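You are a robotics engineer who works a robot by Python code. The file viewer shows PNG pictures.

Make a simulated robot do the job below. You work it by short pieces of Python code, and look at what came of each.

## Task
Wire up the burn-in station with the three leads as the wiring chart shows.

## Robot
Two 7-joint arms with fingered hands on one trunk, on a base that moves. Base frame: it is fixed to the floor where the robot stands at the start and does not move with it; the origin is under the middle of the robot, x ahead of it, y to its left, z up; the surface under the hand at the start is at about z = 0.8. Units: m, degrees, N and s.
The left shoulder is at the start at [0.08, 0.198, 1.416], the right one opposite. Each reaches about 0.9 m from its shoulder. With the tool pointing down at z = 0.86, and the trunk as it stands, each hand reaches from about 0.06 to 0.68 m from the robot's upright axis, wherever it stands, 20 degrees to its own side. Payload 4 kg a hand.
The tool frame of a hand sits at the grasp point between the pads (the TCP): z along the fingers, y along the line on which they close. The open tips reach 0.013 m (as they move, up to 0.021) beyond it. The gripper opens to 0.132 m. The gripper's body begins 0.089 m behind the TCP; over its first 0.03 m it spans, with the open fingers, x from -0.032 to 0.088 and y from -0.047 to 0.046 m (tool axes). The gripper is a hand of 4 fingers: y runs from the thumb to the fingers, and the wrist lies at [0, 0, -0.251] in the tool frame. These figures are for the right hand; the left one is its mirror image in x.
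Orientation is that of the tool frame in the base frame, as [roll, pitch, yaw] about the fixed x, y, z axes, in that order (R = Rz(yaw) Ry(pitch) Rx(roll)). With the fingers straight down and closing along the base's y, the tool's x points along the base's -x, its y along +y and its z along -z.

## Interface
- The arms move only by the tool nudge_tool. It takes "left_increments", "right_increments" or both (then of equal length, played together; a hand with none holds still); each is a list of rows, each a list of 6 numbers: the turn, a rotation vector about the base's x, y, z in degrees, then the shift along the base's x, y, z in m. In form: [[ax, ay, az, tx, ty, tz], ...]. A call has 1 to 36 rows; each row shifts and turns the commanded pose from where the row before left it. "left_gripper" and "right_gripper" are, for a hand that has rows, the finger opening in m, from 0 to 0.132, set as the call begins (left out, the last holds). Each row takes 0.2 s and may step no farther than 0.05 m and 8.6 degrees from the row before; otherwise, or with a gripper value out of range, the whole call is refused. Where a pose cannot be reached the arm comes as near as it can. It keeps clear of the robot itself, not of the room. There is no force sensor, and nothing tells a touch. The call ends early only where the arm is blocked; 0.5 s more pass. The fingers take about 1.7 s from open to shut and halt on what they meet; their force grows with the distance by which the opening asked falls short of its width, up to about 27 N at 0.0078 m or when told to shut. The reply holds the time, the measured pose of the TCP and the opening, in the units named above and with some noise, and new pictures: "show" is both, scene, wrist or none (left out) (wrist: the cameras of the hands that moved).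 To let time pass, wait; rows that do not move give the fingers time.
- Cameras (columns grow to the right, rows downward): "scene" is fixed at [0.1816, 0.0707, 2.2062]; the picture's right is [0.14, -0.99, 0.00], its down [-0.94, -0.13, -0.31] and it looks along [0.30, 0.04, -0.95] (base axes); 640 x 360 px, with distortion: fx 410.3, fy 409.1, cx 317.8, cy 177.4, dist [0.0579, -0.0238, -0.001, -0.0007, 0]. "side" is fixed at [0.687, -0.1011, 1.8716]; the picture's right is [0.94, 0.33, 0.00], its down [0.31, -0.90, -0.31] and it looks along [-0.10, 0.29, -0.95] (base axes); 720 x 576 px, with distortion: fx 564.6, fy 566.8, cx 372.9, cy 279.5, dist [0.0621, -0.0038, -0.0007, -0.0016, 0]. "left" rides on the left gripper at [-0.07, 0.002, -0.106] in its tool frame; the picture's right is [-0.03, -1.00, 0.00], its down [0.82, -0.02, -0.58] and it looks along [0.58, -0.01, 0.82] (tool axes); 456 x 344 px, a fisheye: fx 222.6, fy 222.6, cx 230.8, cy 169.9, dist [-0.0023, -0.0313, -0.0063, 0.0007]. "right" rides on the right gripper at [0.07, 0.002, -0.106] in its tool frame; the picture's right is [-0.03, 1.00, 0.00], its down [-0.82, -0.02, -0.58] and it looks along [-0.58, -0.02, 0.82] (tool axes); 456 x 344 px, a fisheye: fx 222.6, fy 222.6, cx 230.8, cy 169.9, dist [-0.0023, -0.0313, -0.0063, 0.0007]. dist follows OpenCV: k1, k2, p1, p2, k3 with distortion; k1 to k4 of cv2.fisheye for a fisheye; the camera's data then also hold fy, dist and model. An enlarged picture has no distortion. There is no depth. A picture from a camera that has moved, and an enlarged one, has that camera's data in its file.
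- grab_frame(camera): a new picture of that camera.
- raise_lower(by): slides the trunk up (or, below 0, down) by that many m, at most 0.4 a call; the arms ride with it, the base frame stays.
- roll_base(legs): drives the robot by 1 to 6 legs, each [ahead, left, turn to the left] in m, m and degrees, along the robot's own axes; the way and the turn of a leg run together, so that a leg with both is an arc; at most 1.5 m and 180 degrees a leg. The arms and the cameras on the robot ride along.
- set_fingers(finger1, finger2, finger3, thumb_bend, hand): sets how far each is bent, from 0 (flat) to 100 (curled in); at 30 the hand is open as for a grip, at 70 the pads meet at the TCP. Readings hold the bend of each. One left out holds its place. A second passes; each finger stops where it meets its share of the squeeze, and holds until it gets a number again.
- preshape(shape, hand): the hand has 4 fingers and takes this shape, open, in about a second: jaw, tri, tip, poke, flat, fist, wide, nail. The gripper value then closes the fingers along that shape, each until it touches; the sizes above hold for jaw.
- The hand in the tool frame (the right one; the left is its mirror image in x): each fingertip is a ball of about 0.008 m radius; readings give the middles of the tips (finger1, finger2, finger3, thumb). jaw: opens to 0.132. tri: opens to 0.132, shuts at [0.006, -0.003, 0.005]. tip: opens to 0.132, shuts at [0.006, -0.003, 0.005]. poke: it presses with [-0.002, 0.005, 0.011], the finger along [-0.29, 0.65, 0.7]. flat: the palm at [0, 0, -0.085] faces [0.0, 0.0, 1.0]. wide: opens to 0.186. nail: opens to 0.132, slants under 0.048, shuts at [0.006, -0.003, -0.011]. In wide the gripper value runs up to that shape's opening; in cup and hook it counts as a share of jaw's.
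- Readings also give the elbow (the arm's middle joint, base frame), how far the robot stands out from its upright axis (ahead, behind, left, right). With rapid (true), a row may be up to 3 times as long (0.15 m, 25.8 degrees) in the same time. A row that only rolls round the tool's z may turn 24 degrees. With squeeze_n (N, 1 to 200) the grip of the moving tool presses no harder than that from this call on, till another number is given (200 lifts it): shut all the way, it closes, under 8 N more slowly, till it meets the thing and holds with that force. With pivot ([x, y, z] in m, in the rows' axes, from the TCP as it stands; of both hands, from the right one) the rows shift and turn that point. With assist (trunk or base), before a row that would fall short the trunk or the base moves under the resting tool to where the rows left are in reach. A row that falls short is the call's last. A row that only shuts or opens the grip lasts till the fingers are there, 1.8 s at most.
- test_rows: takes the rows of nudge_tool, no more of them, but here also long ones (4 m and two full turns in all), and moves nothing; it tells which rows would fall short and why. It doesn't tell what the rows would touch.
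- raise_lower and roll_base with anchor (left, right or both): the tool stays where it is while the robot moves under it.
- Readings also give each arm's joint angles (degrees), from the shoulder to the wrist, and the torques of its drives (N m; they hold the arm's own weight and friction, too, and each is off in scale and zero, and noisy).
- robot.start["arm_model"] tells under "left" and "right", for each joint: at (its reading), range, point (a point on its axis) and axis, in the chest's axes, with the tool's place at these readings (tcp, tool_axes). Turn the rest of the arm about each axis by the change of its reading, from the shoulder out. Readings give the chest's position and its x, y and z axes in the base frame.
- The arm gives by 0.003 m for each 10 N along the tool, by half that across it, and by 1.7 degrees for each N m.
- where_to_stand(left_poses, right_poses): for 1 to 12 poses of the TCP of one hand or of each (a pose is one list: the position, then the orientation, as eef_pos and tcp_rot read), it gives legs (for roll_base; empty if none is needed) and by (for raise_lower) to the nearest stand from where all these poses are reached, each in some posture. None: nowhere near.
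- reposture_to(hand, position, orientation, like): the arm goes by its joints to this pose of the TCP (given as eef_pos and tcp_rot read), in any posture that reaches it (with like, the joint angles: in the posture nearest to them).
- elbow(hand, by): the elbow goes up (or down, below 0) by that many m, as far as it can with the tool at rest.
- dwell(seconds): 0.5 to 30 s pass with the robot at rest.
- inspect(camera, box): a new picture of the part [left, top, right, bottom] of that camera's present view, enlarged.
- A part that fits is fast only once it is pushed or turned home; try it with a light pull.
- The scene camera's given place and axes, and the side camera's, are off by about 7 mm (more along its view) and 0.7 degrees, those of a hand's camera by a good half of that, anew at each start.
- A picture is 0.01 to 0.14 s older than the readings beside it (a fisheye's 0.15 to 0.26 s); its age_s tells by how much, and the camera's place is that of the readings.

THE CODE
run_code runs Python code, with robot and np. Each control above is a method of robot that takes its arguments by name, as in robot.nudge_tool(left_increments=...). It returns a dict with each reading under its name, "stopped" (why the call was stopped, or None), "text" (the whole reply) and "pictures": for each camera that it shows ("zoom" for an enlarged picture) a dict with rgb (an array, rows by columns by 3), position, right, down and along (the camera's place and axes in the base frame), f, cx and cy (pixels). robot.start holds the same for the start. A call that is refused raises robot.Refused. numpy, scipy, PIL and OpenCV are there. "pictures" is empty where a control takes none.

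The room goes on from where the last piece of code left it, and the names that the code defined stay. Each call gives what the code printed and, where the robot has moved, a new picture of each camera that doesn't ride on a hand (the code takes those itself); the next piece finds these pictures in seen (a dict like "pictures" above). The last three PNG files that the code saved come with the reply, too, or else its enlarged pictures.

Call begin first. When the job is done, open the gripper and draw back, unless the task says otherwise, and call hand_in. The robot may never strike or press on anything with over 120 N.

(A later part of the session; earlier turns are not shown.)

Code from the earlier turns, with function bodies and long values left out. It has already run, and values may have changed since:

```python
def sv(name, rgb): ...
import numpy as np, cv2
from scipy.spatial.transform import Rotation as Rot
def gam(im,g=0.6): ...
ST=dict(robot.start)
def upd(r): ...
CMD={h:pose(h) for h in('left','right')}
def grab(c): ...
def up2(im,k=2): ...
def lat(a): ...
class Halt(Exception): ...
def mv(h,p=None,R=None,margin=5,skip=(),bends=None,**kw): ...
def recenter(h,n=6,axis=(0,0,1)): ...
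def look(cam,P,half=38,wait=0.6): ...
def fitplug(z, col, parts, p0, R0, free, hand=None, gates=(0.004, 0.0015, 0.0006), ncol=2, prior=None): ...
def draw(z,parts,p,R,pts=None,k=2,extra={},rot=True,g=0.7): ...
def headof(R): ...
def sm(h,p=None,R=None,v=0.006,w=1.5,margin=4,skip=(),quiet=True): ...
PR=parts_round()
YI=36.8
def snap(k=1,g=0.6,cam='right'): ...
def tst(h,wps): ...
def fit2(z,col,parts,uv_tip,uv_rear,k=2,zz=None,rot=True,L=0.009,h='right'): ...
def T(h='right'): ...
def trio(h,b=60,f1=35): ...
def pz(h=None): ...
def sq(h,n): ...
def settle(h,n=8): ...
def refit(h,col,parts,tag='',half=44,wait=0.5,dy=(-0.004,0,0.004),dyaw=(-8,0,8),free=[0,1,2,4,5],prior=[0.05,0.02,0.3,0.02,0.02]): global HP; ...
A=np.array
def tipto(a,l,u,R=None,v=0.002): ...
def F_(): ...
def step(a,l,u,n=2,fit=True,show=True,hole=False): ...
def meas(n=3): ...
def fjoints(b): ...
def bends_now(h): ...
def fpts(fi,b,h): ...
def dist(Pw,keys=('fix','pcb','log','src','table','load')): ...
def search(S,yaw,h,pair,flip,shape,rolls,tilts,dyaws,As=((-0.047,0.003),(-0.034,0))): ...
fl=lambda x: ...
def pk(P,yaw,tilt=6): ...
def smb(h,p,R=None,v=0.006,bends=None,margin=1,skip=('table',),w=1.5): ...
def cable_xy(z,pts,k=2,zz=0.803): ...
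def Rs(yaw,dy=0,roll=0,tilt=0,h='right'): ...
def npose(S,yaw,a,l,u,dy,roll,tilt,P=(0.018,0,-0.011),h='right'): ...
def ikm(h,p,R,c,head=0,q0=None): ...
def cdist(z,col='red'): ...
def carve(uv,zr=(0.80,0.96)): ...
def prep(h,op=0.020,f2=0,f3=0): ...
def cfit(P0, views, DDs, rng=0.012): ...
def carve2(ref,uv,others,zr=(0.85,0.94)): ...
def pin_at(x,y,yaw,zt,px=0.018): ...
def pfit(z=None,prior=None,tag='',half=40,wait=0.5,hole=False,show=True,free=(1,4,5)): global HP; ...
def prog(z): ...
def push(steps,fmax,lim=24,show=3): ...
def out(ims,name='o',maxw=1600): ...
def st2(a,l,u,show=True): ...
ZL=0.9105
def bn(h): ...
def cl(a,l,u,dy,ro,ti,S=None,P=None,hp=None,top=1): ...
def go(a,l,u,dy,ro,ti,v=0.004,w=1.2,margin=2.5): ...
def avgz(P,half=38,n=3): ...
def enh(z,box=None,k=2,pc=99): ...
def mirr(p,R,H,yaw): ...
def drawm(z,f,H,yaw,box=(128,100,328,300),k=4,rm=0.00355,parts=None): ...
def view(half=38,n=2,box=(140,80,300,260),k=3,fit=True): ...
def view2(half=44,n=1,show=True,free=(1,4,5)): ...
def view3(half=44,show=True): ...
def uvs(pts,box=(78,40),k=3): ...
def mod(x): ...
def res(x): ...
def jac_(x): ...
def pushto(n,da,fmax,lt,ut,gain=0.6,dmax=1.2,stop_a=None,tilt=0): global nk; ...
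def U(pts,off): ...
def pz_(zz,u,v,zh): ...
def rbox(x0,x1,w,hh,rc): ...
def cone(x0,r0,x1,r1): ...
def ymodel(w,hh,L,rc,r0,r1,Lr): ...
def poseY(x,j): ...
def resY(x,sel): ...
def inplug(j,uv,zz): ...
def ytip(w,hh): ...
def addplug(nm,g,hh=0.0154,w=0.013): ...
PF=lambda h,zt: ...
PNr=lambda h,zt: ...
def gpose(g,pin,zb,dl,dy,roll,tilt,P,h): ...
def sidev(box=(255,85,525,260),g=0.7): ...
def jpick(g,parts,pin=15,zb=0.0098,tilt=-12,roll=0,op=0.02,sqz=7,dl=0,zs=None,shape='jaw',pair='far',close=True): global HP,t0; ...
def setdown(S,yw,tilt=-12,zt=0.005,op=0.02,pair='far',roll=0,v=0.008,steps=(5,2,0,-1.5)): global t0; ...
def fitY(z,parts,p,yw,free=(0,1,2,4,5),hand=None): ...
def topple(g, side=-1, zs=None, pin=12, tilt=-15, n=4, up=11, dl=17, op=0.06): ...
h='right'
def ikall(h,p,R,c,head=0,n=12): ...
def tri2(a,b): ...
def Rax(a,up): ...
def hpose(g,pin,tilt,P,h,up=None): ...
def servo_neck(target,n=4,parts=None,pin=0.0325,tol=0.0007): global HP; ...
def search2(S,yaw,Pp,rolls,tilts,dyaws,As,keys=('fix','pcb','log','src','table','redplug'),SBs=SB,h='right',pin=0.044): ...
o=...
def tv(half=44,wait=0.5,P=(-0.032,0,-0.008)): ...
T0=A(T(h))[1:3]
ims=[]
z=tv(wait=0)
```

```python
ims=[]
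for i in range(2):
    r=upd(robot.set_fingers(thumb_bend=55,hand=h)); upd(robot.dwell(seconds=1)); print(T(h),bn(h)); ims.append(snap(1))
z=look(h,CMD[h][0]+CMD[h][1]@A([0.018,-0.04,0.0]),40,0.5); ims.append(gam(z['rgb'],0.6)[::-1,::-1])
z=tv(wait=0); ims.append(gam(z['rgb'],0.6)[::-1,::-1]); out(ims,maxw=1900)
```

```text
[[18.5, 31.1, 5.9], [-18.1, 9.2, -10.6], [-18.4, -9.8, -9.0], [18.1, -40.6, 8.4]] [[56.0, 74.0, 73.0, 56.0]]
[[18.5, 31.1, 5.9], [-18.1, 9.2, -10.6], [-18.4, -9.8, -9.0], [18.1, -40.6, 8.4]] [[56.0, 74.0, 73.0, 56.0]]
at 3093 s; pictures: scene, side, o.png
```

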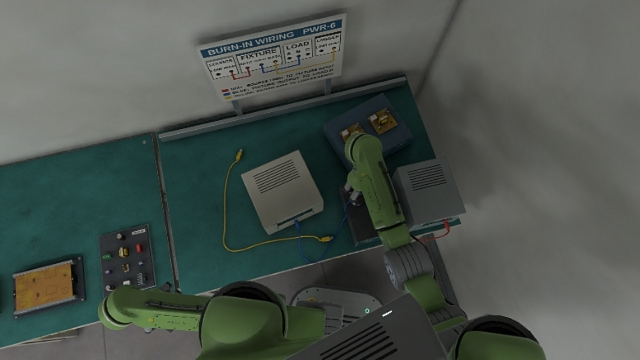

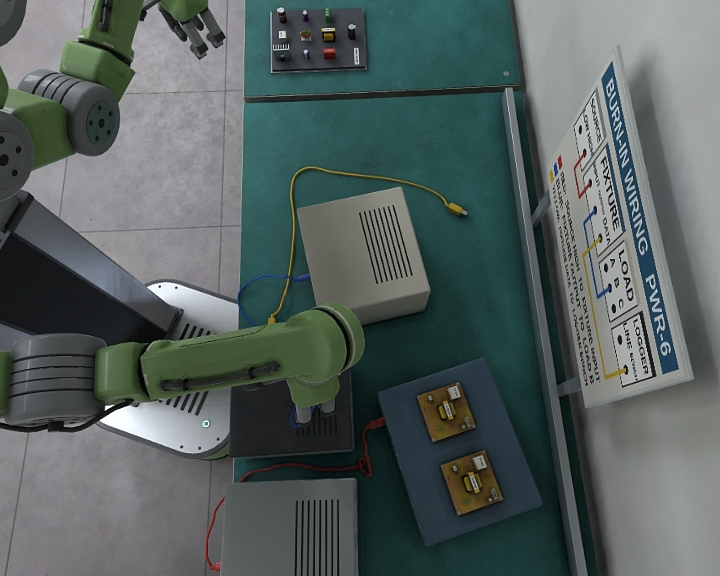

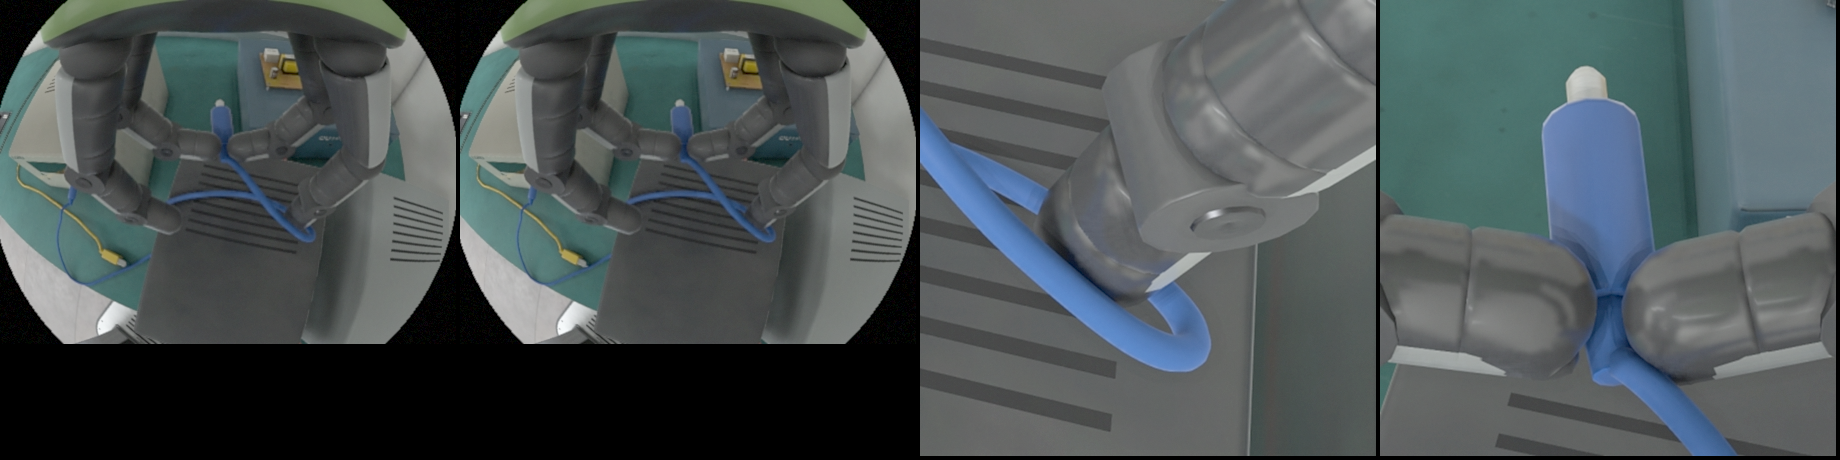

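```python
ims=[]
sm(h,CMD[h][0]+A([0,0,0.05]),v=0.006); upd(robot.dwell(seconds=1)); ims.append(snap(1))
r=upd(robot.set_fingers(thumb_bend=0,hand=h)); upd(robot.dwell(seconds=0.5)); print(T(h),bn(h)); ims.append(snap(1))
z=tv(wait=0); ims.append(gam(z['rgb'],0.6)[::-1,::-1]); out(ims,maxw=1900)
```

```text
[[18.5, 31.1, 5.9], [-17.6, 10.5, -9.8], [-16.9, -8.3, -10.7], [18.1, -63.3, 6.8]] [[56.0, 73.0, 74.0, 45.0]]
at 3099 s; pictures: scene, side, o.png
```

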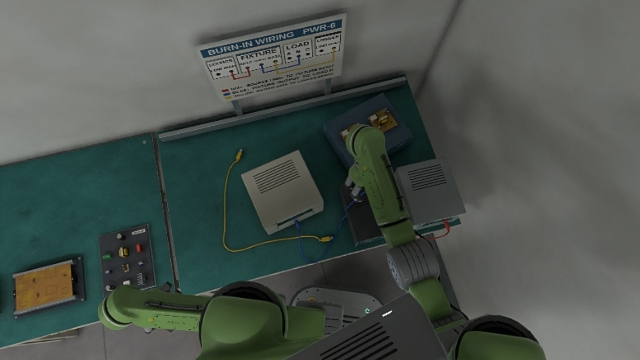

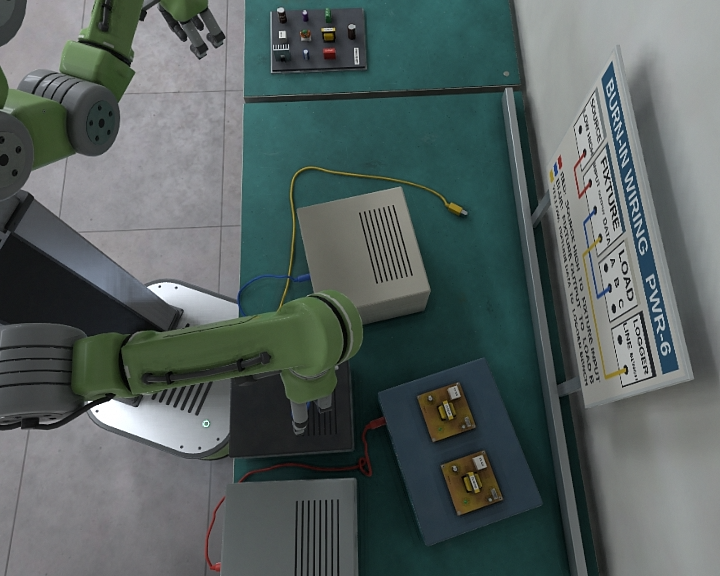

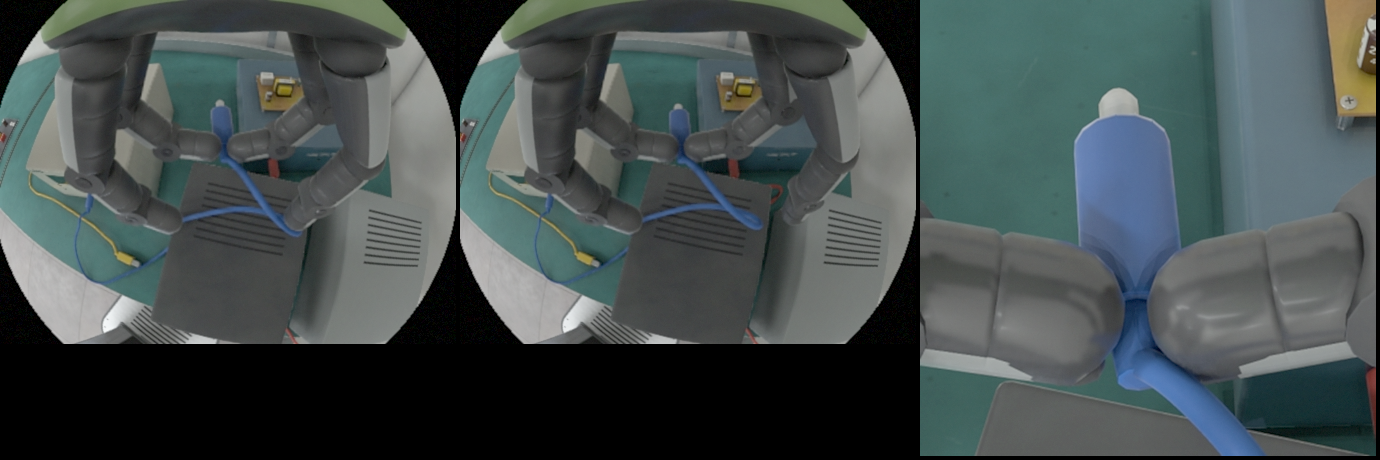

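```python
ims=[]
sm(h,CMD[h][0]+A([0,0,-0.07]),v=0.006)
for i in range(7):
    r=upd(robot.set_fingers(thumb_bend=0,hand=h)); upd(robot.dwell(seconds=0.5)); print(T(h),bn(h))
    if bn(h)[0][3]<=2: break
z=tv(n=1) if False else avgz(CMD[h][0]+CMD[h][1]@A([-0.03,0,-0.006]),40,3)
ims.append(up2(gam(z['rgb'],0.6)[::-1,::-1],2)); ims.append(snap(2)); out(ims,maxw=1900)
```

```text
[[18.5, 31.1, 5.9], [-17.7, 12.2, -10.3], [-18.0, -6.6, -10.2], [17.6, -96.5, -9.1]] [[56.0, 72.0, 75.0, 0.0]]
at 3105 s; pictures: scene, side, o.png
```

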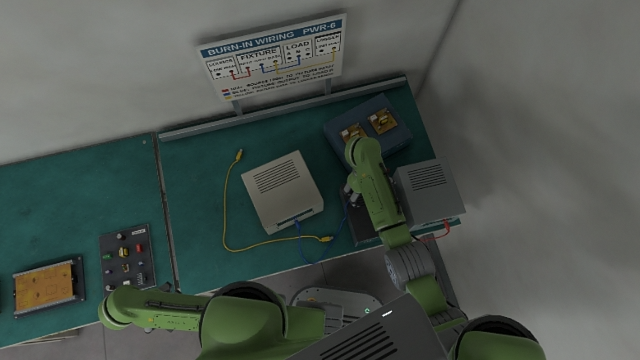

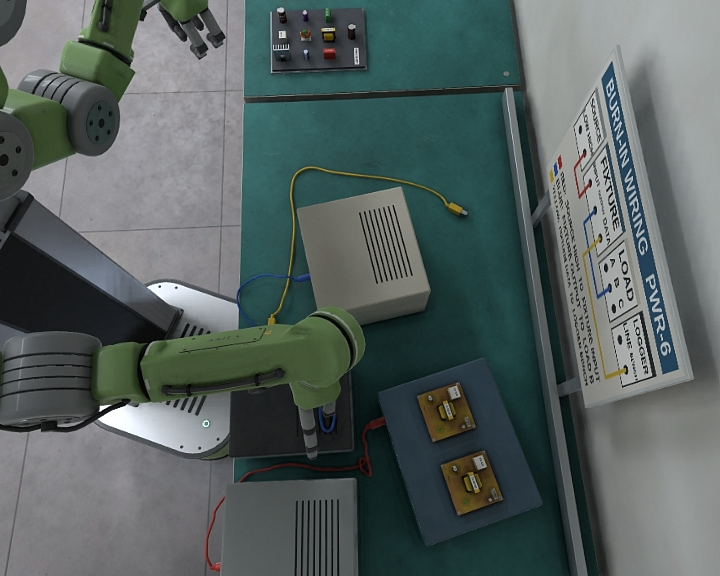

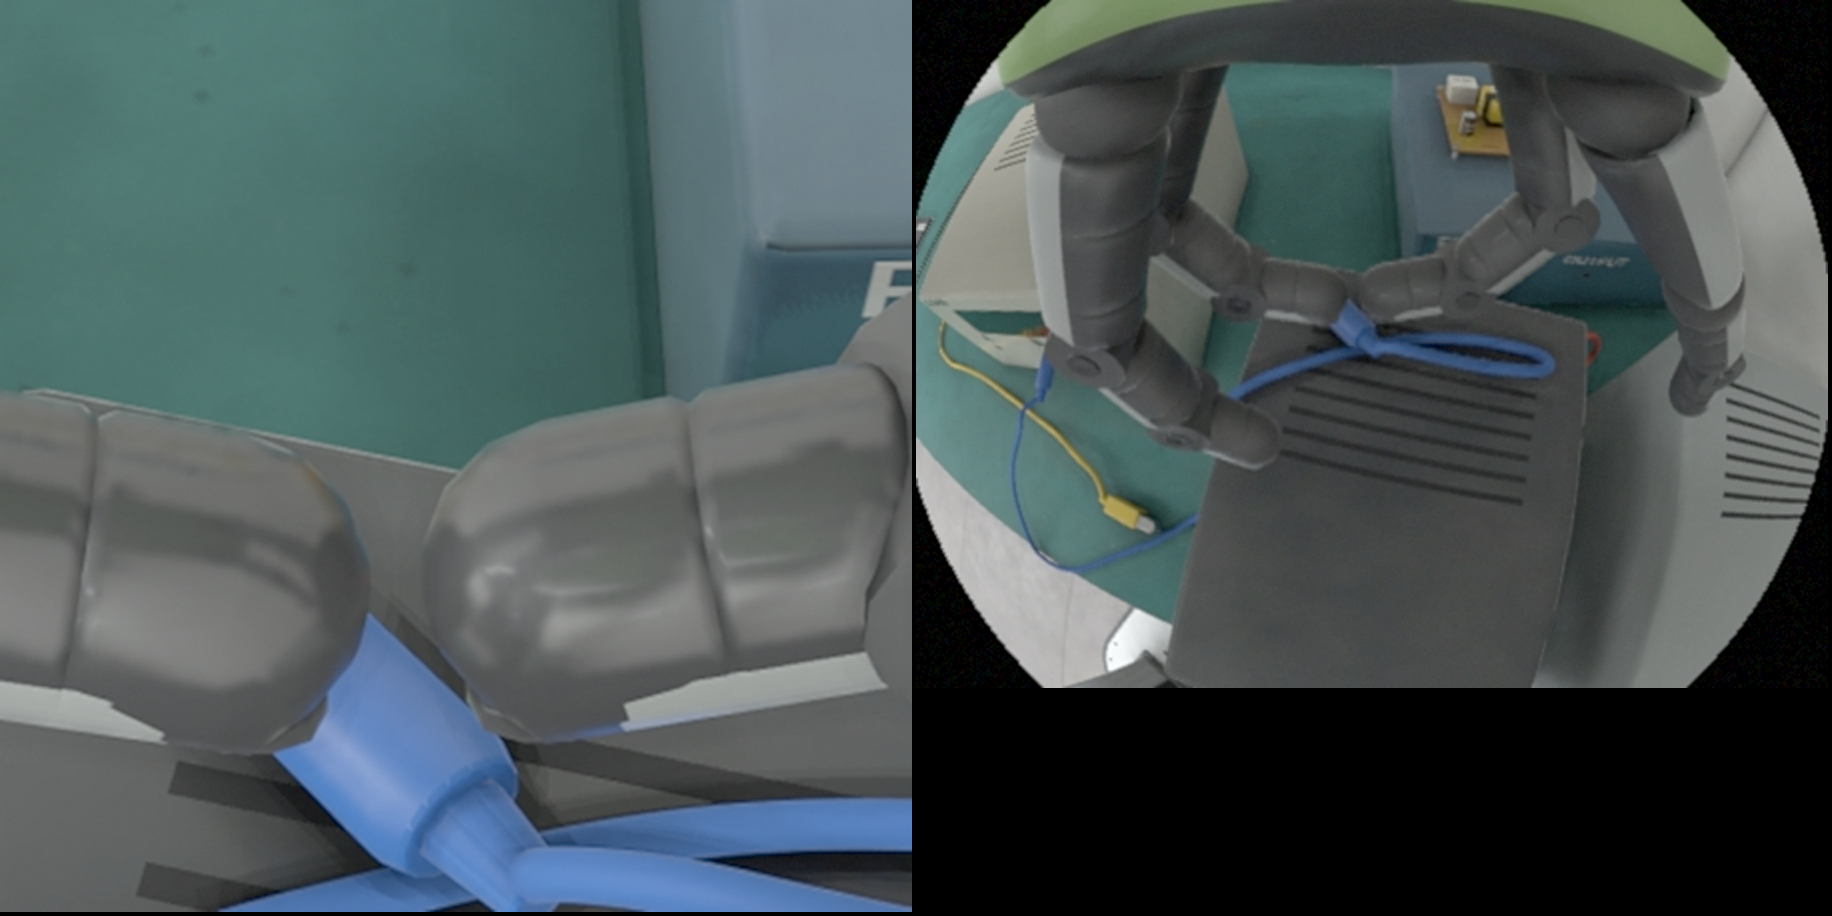

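```python
ims=[]
sm(h,CMD[h][0]+A([0,0,0.02]),v=0.008)
upd(robot.preshape(shape='jaw',hand=h)); upd(robot.nudge_tool(right_increments=[[0]*6],right_gripper=0.05,squeeze_n=200)); print(settle(h))
p,R=npose(A([0.555,0.0,ZL+0.05]),70,0,0,0,0,0,-5,PF(h,0.005),h); print(tst(h,[(p,R)])); mv(h,p,R,quiet=True); recenter(h,2)
z=look(h,A([0.56,0.005,ZL+0.006]),56,0.5); ims.append(up2(gam(z['rgb'],0.7)[::-1,::-1],2)); ims.append(snap(2)); out(ims,maxw=1900)
```

```text
[[17.9, 32.7, 4.7], [-18.3, 32.0, 4.7], [-18.0, -32.9, 5.3], [17.5, -32.7, 5.0]]
every row is in reach
recenter [-1.1 -2.4  0.8] [-0.35 -0.08  0.02] sd [0.3 0.5 0.3]
at 3115 s; pictures: scene, side, o.png
```

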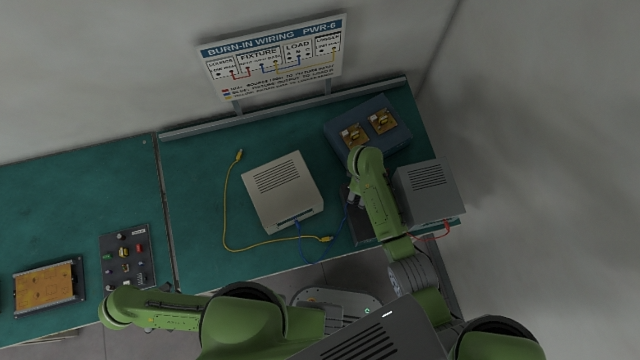

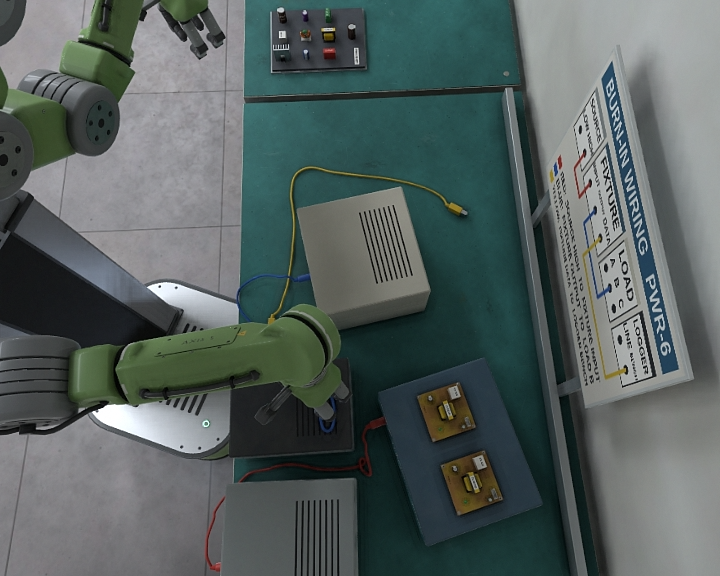

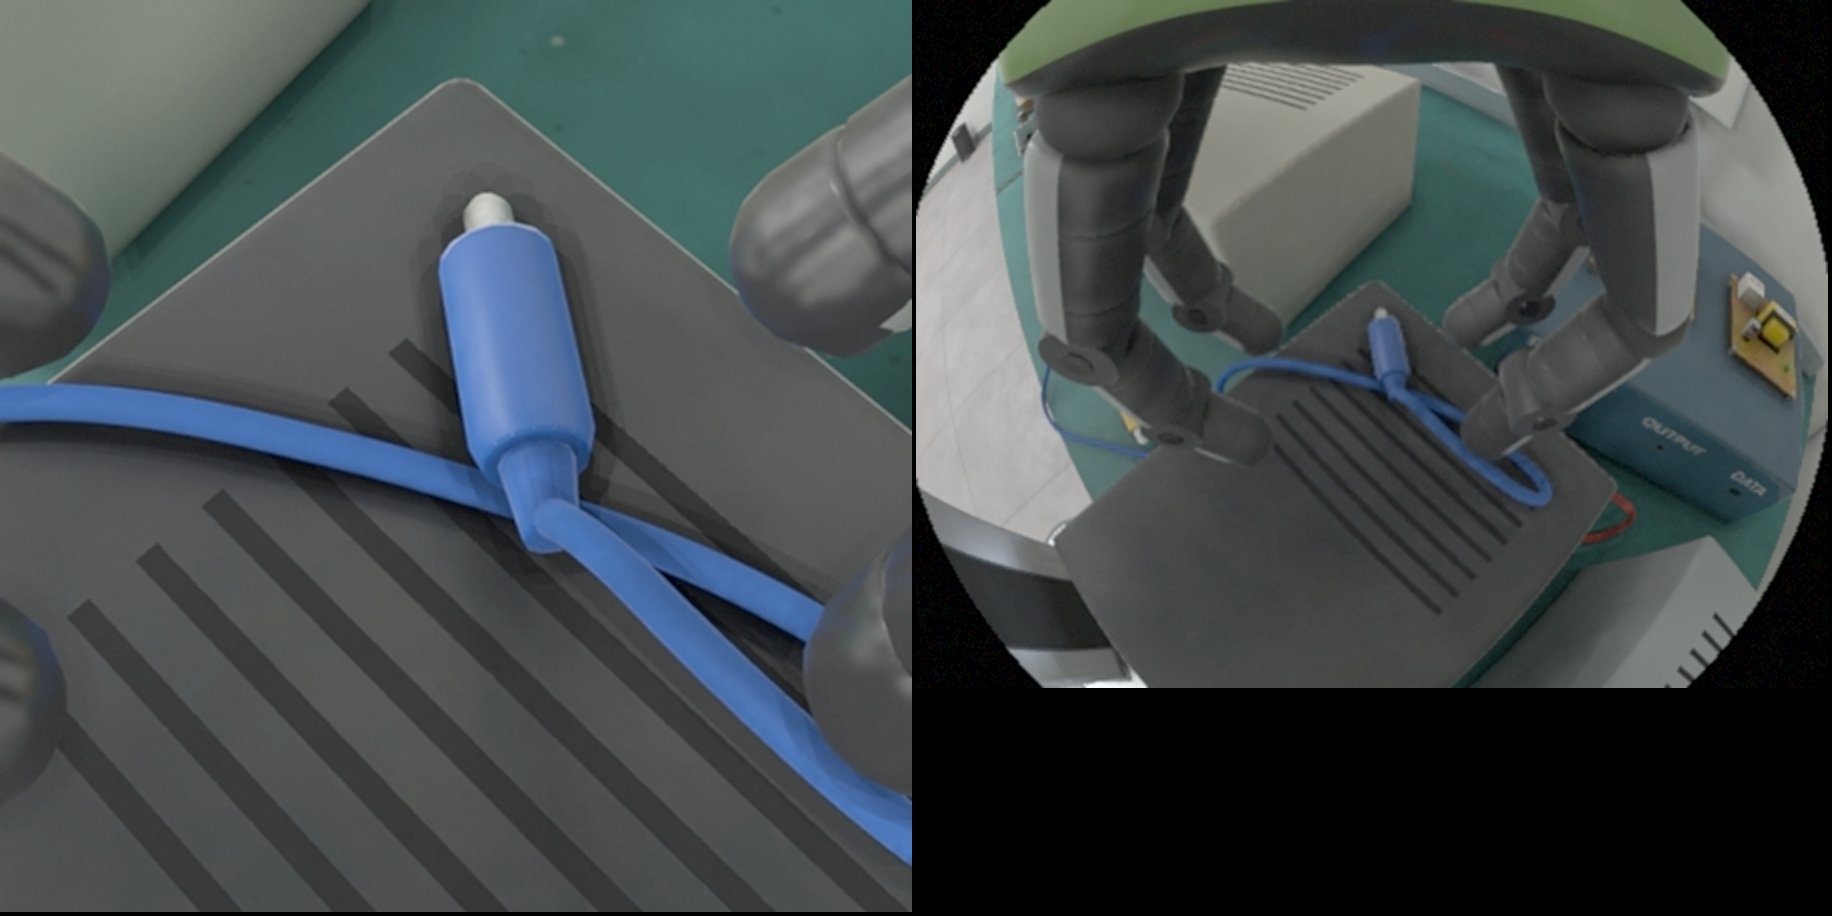

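```python
import inspect as _i
ims=[]
upd(robot.dwell(seconds=0.5))
ims.append(up2(gam(grab('scene')['rgb'],0.7),1)); ims.append(gam(grab('side')['rgb'],0.7)); ims.append(snap(1,0.6,'right'))
out(ims,'o',1900)
print(CMD['right'][0], ST['right_bend'], ST['right_shape'], T('right'))
g=fit2(z,'blue',PR,(487,205),(545,535),k=2,zz=ZL+0.0065)
sv('a.png',draw(z,PR,g['p'],g['R'],g['pts']))
```

```text
[ 0.549  -0.0164  0.967 ] [55.0, 55.0, 55.0, 55.0] jaw [[17.9, 32.7, 4.7], [-18.3, 32.0, 4.7], [-18.0, -32.9, 5.3], [17.5, -32.7, 5.0]]
[0.5732 0.0251 0.917 ] 76.9 245 0.24
at 3116 s; pictures: scene, side, o.png, a.png
```

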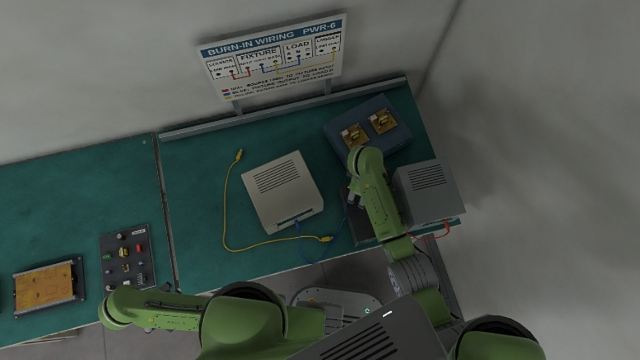

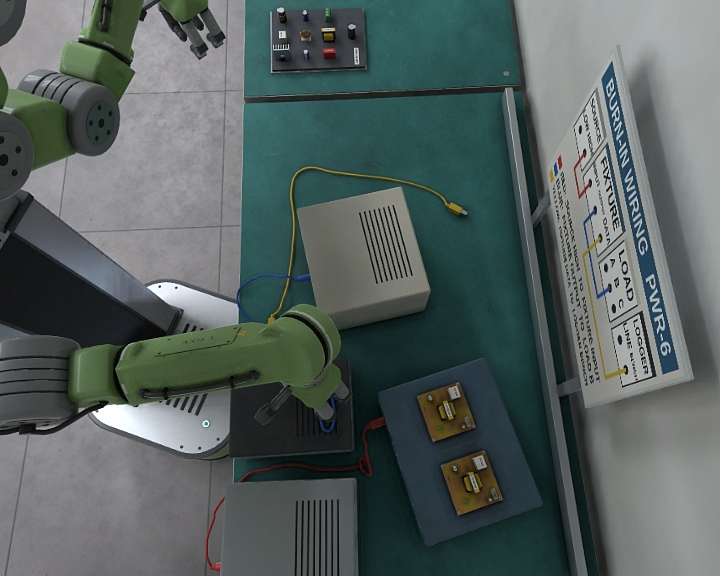

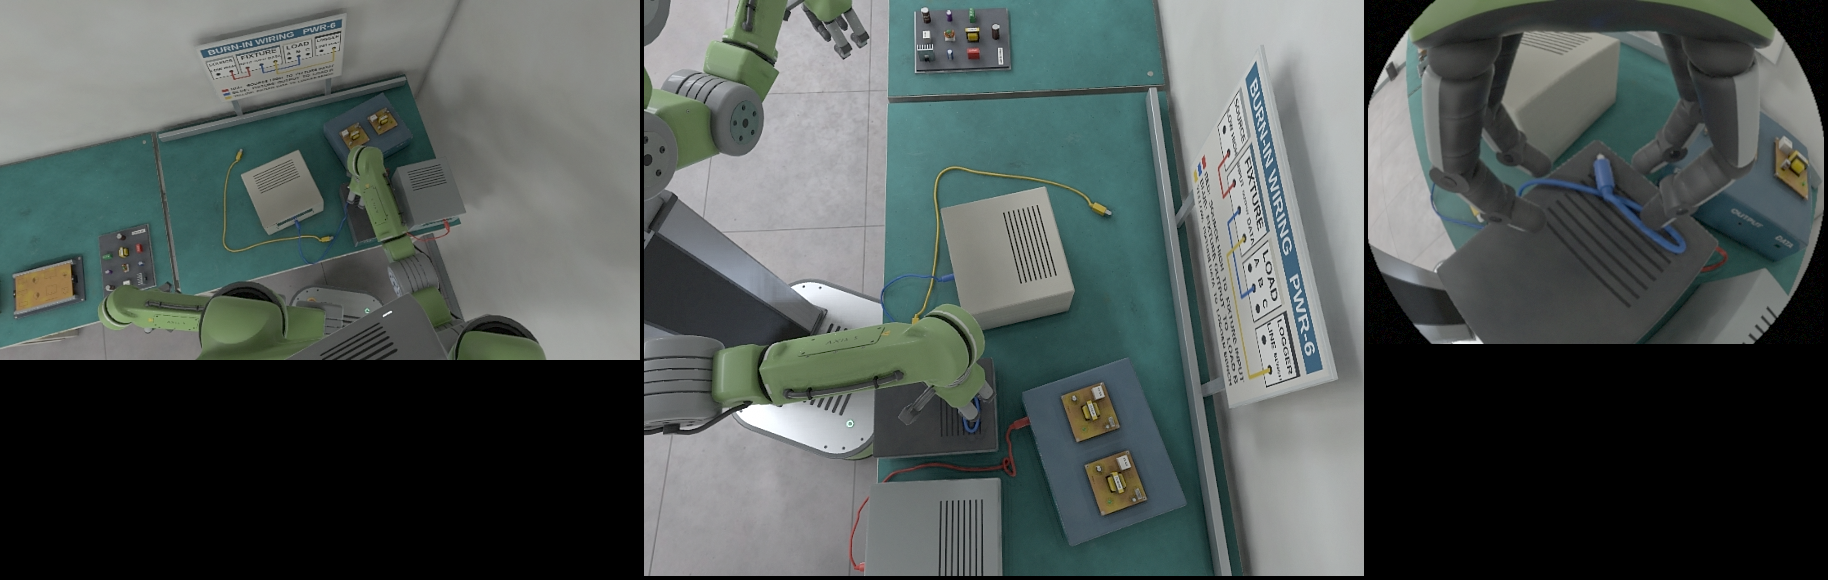

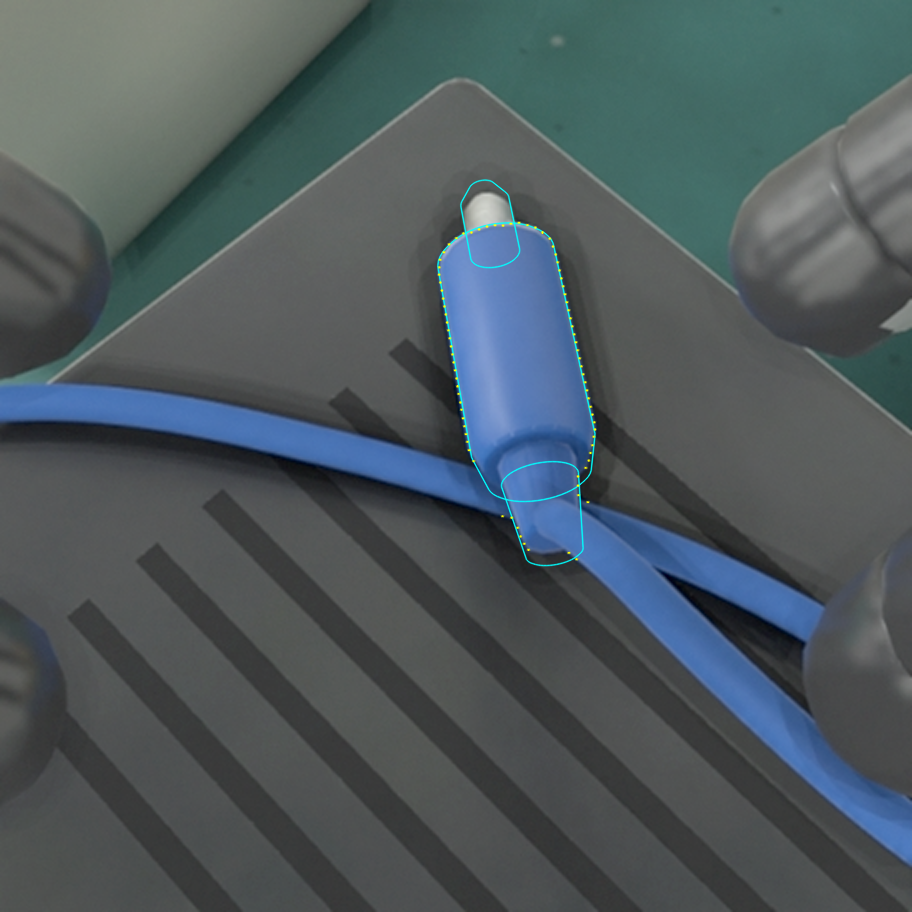

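```python
import dis,io
s=io.StringIO(); dis.dis(jpick,file=s); 
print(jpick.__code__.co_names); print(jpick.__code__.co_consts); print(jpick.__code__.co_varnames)
g=fitplug(z,'blue',PR,g['p'],g['R']@Rot.from_euler('y',5,degrees=True).as_matrix(),[0,1,2,4,5],hand=h,prior=[0.02,0.02,0.3,0.02,0.02]); print(np.round(g['p'],4),headof(g['R']),g['n'],g['rms'])
sv('a.png',draw(z,PR,g['p'],g['R'],g['pts'],k=1))
print([ (np.round(q.min(0)*1000,1),np.round(q.max(0)*1000,1)) for q in PR])
```

```text
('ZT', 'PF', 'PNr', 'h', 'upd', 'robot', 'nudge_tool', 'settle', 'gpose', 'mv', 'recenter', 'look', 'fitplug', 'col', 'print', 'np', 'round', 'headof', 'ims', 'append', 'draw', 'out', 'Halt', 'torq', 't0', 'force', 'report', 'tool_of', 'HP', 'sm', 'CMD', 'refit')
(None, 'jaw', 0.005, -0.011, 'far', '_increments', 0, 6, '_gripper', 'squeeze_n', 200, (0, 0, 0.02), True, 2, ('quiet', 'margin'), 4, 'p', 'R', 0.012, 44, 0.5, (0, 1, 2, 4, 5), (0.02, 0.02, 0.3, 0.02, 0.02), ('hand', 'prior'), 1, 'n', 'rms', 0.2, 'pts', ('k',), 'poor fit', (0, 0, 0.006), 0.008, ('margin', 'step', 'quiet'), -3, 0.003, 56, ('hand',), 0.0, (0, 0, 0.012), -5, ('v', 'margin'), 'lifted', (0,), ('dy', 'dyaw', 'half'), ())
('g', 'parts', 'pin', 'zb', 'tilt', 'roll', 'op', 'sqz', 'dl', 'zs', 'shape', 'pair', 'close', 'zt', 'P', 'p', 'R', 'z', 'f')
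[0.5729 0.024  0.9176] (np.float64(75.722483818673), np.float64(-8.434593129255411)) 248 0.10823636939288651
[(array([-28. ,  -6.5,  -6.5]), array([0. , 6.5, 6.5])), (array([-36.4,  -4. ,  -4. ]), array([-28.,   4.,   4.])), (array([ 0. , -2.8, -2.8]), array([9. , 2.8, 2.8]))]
at 3116 s; pictures: a.png
```

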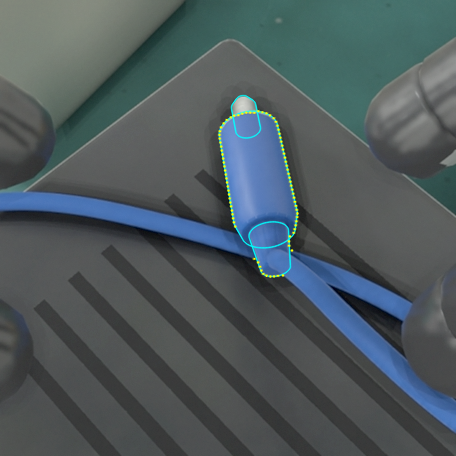

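```python
ims=[]
try:
    r=jpick(g,PR,pin=17,zb=0.0095,tilt=-20,op=0.022,sqz=6,zs=ZL)
except Halt as e: print('HALT',e)
ims.append(snap(1,0.6,'right')); out(ims,'o',1900); print(T(h),ST['right_bend'],ST['right_joint angles'])
```

```text
recenter [ 1.2  1.3 -0.1] [ 0.21  0.02 -0.1 ] sd [0.6 0.7 0.4]
[0.573  0.0254 0.9171] [75.9 -7. ] 387 0.14
[ 0.1  0.4 -2.9]
  in tool: front mm [-35.83  -3.94   3.5 ] axis [-0.962 -0.09  -0.259] pitch(up+) 15.0 n 336 rms 0.19
[[18.0, 8.1, 5.8], [-17.6, 13.9, 4.7], [-17.2, -9.3, 4.7], [17.9, -2.7, 5.9]]
lifted  in tool: front mm [-28.99  -1.45  -5.11] axis [-0.836 -0.192 -0.514] pitch(up+) 30.9 n 78 rms 0.25
     pz (np.float64(1.64), np.float64(13.1)) tips [[-18.2, 12.5, 5.3], [-17.2, -9.3, 4.7]]
[[18.0, 8.1, 5.8], [-18.2, 12.5, 5.3], [-17.2, -9.3, 4.7], [17.9, -2.7, 5.9]] [69.0, 67.0, 69.0, 70.0] [-32.5, 18.8, 45.1, 24.2, 120.4, 127.9, -0.9]
at 3132 s; pictures: scene, side, o.png
```

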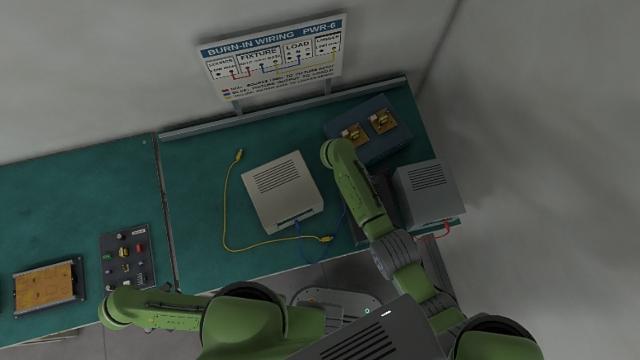

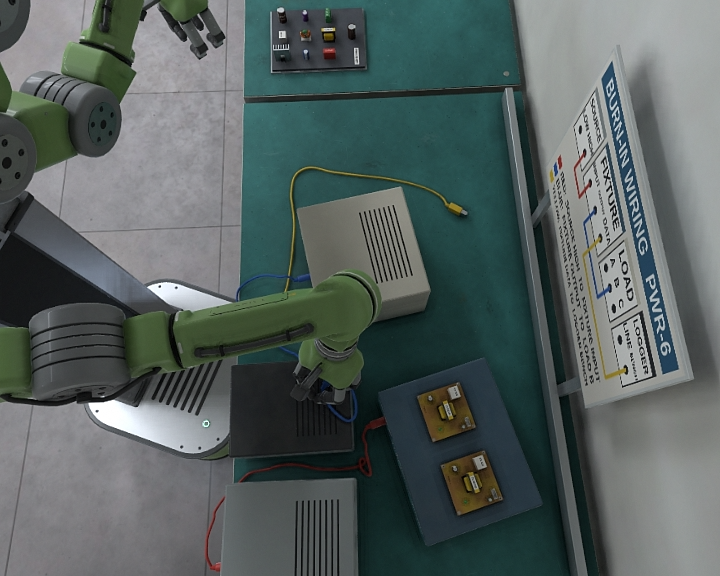

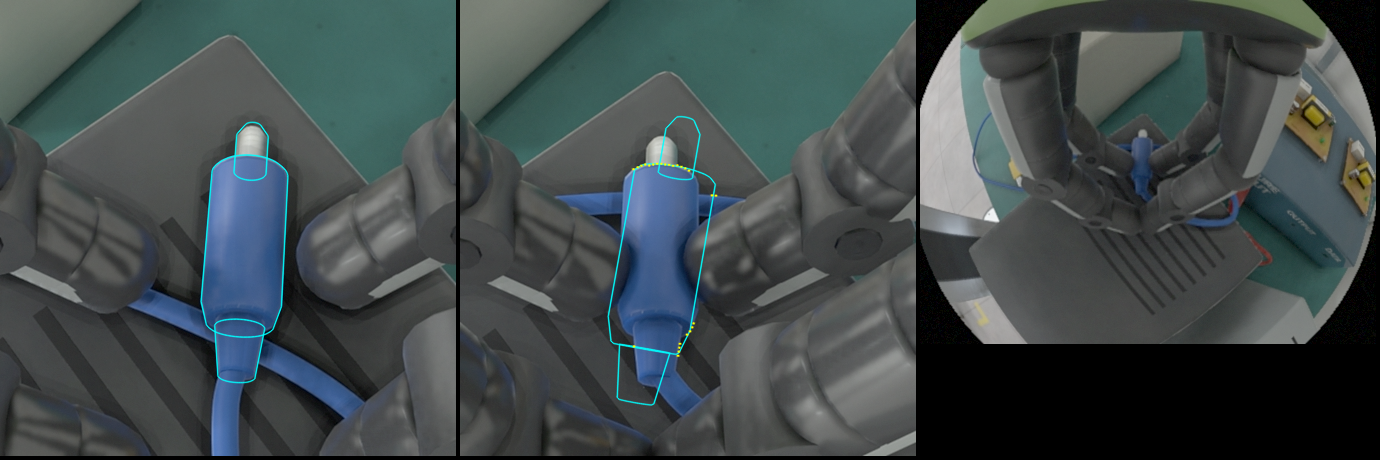

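```python
ims=[]
P=PF(h,0.005); p,R=CMD[h]; C=p+R@P; print(C)
def carry(C,yw,tilt=-20,roll=0,v=0.008,P=None,margin=2):
    P=PF(h,0.005) if P is None else P
    R=Rs(yw,0,roll,tilt,h); sm(h,A(C)-R@P,R,v=v,w=2.5,margin=margin)
carry([0.555,0.0,ZL+0.045],70); ims.append(sidev((180,250,440,480))); 
carry([0.50,-0.06,ZL+0.05],50); ims.append(sidev((180,250,440,480))); ims.append(snap(1,0.6,'right'))
out(ims,'o',1900); print(T(h),ST['right_joint angles'])
```

```text
[0.5688 0.009  0.932 ]
[[18.0, 8.1, 5.8], [-18.2, 12.5, 5.3], [-17.2, -9.3, 4.7], [17.9, -2.7, 5.9]] [-26.4, -8.4, 71.5, 32.0, 110.5, 148.6, 2.8]
at 3138 s; pictures: scene, side, o.png
```

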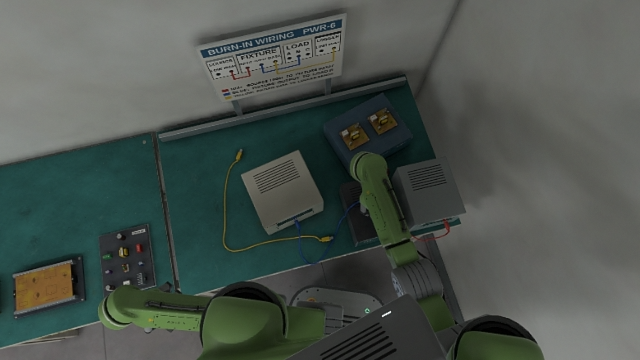

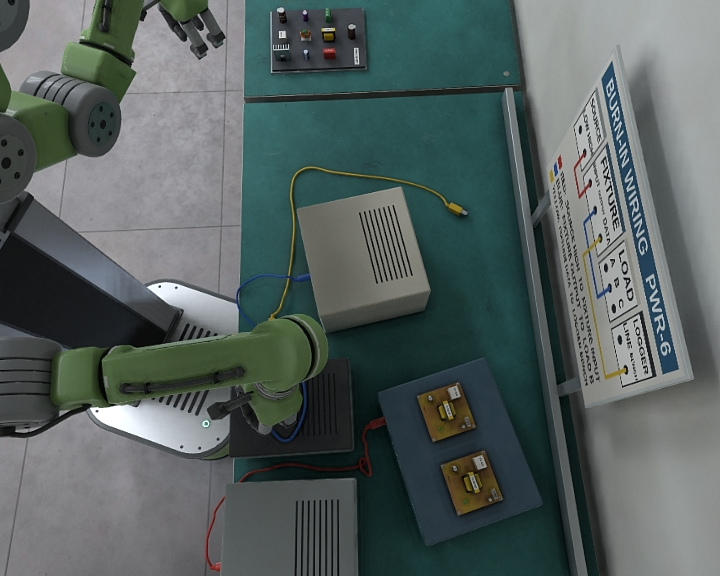

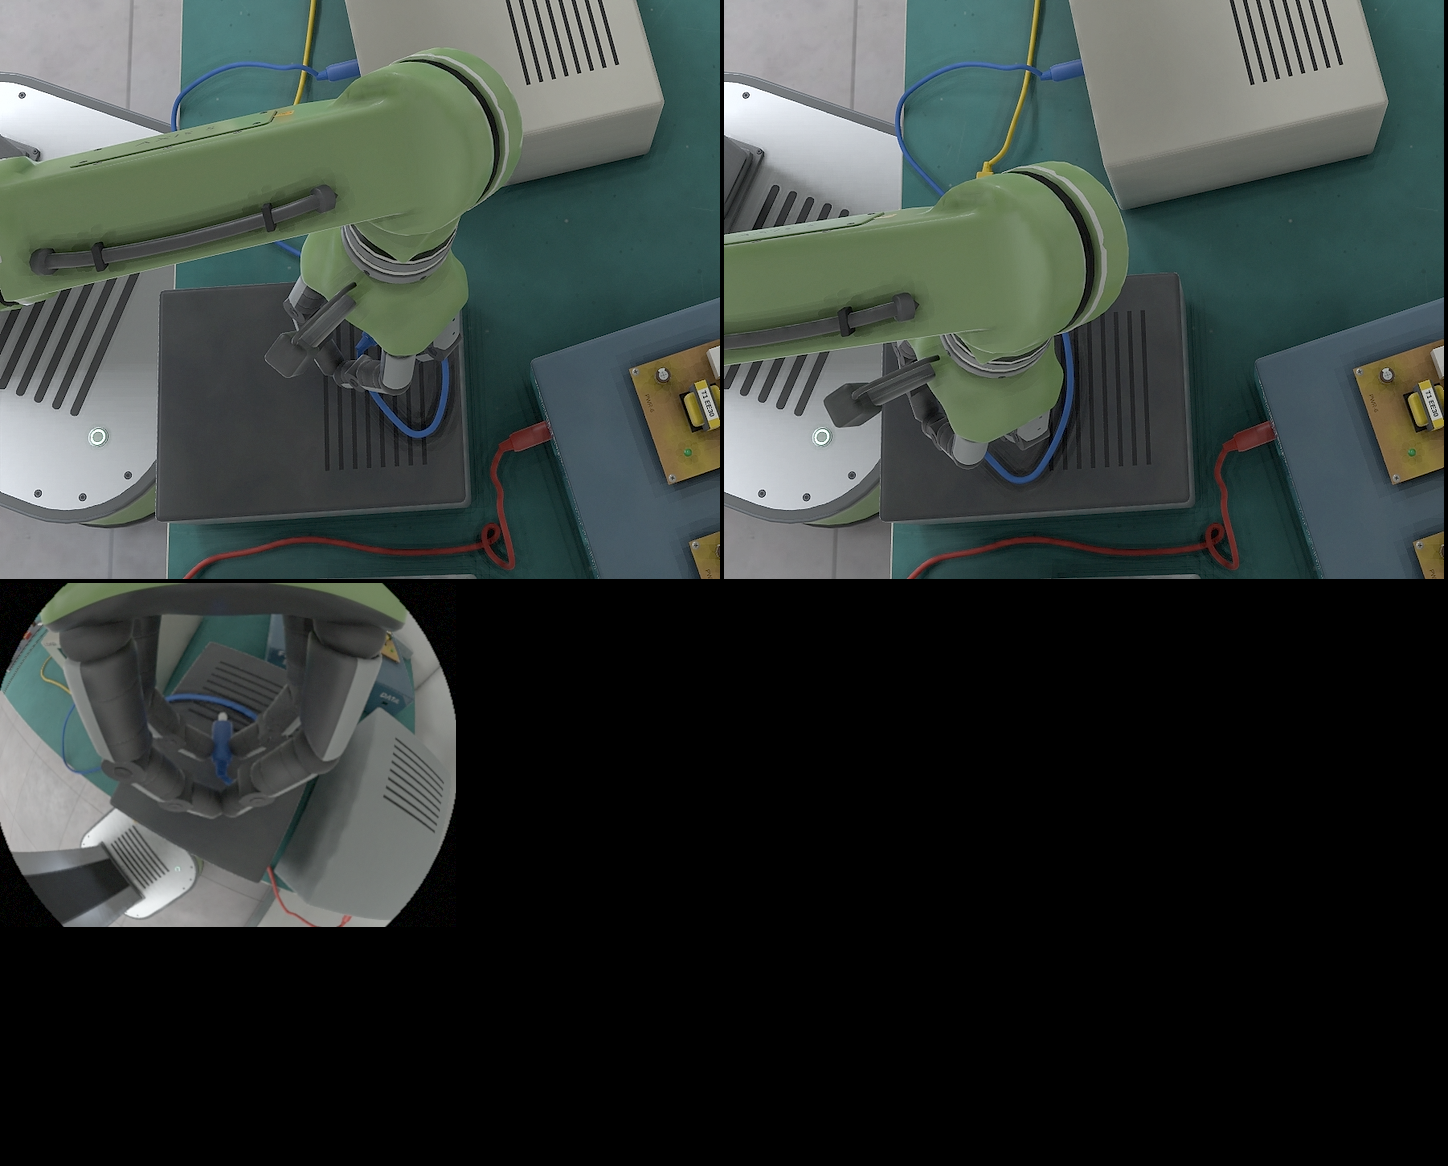

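```python
ims=[]
carry([0.462,-0.068,ZL+0.03],42); ims.append(sidev((200,330,400,480)))
carry([0.470,-0.058,ZL+0.018],42,tilt=-16); carry([0.488,-0.040,ZL+0.018],42,tilt=-16); ims.append(sidev((200,330,400,480))); ims.append(snap(2,0.6,'right'))
out(ims,'o',1900); print(T(h),ST['right_joint angles'])
```

```text
[[18.0, 8.1, 5.8], [-18.2, 12.5, 5.3], [-17.2, -9.3, 4.7], [17.9, -2.7, 5.9]] [-27.4, -9.8, 62.7, 41.9, 119.9, 142.4, 18.1]
at 3144 s; pictures: scene, side, o.png
```

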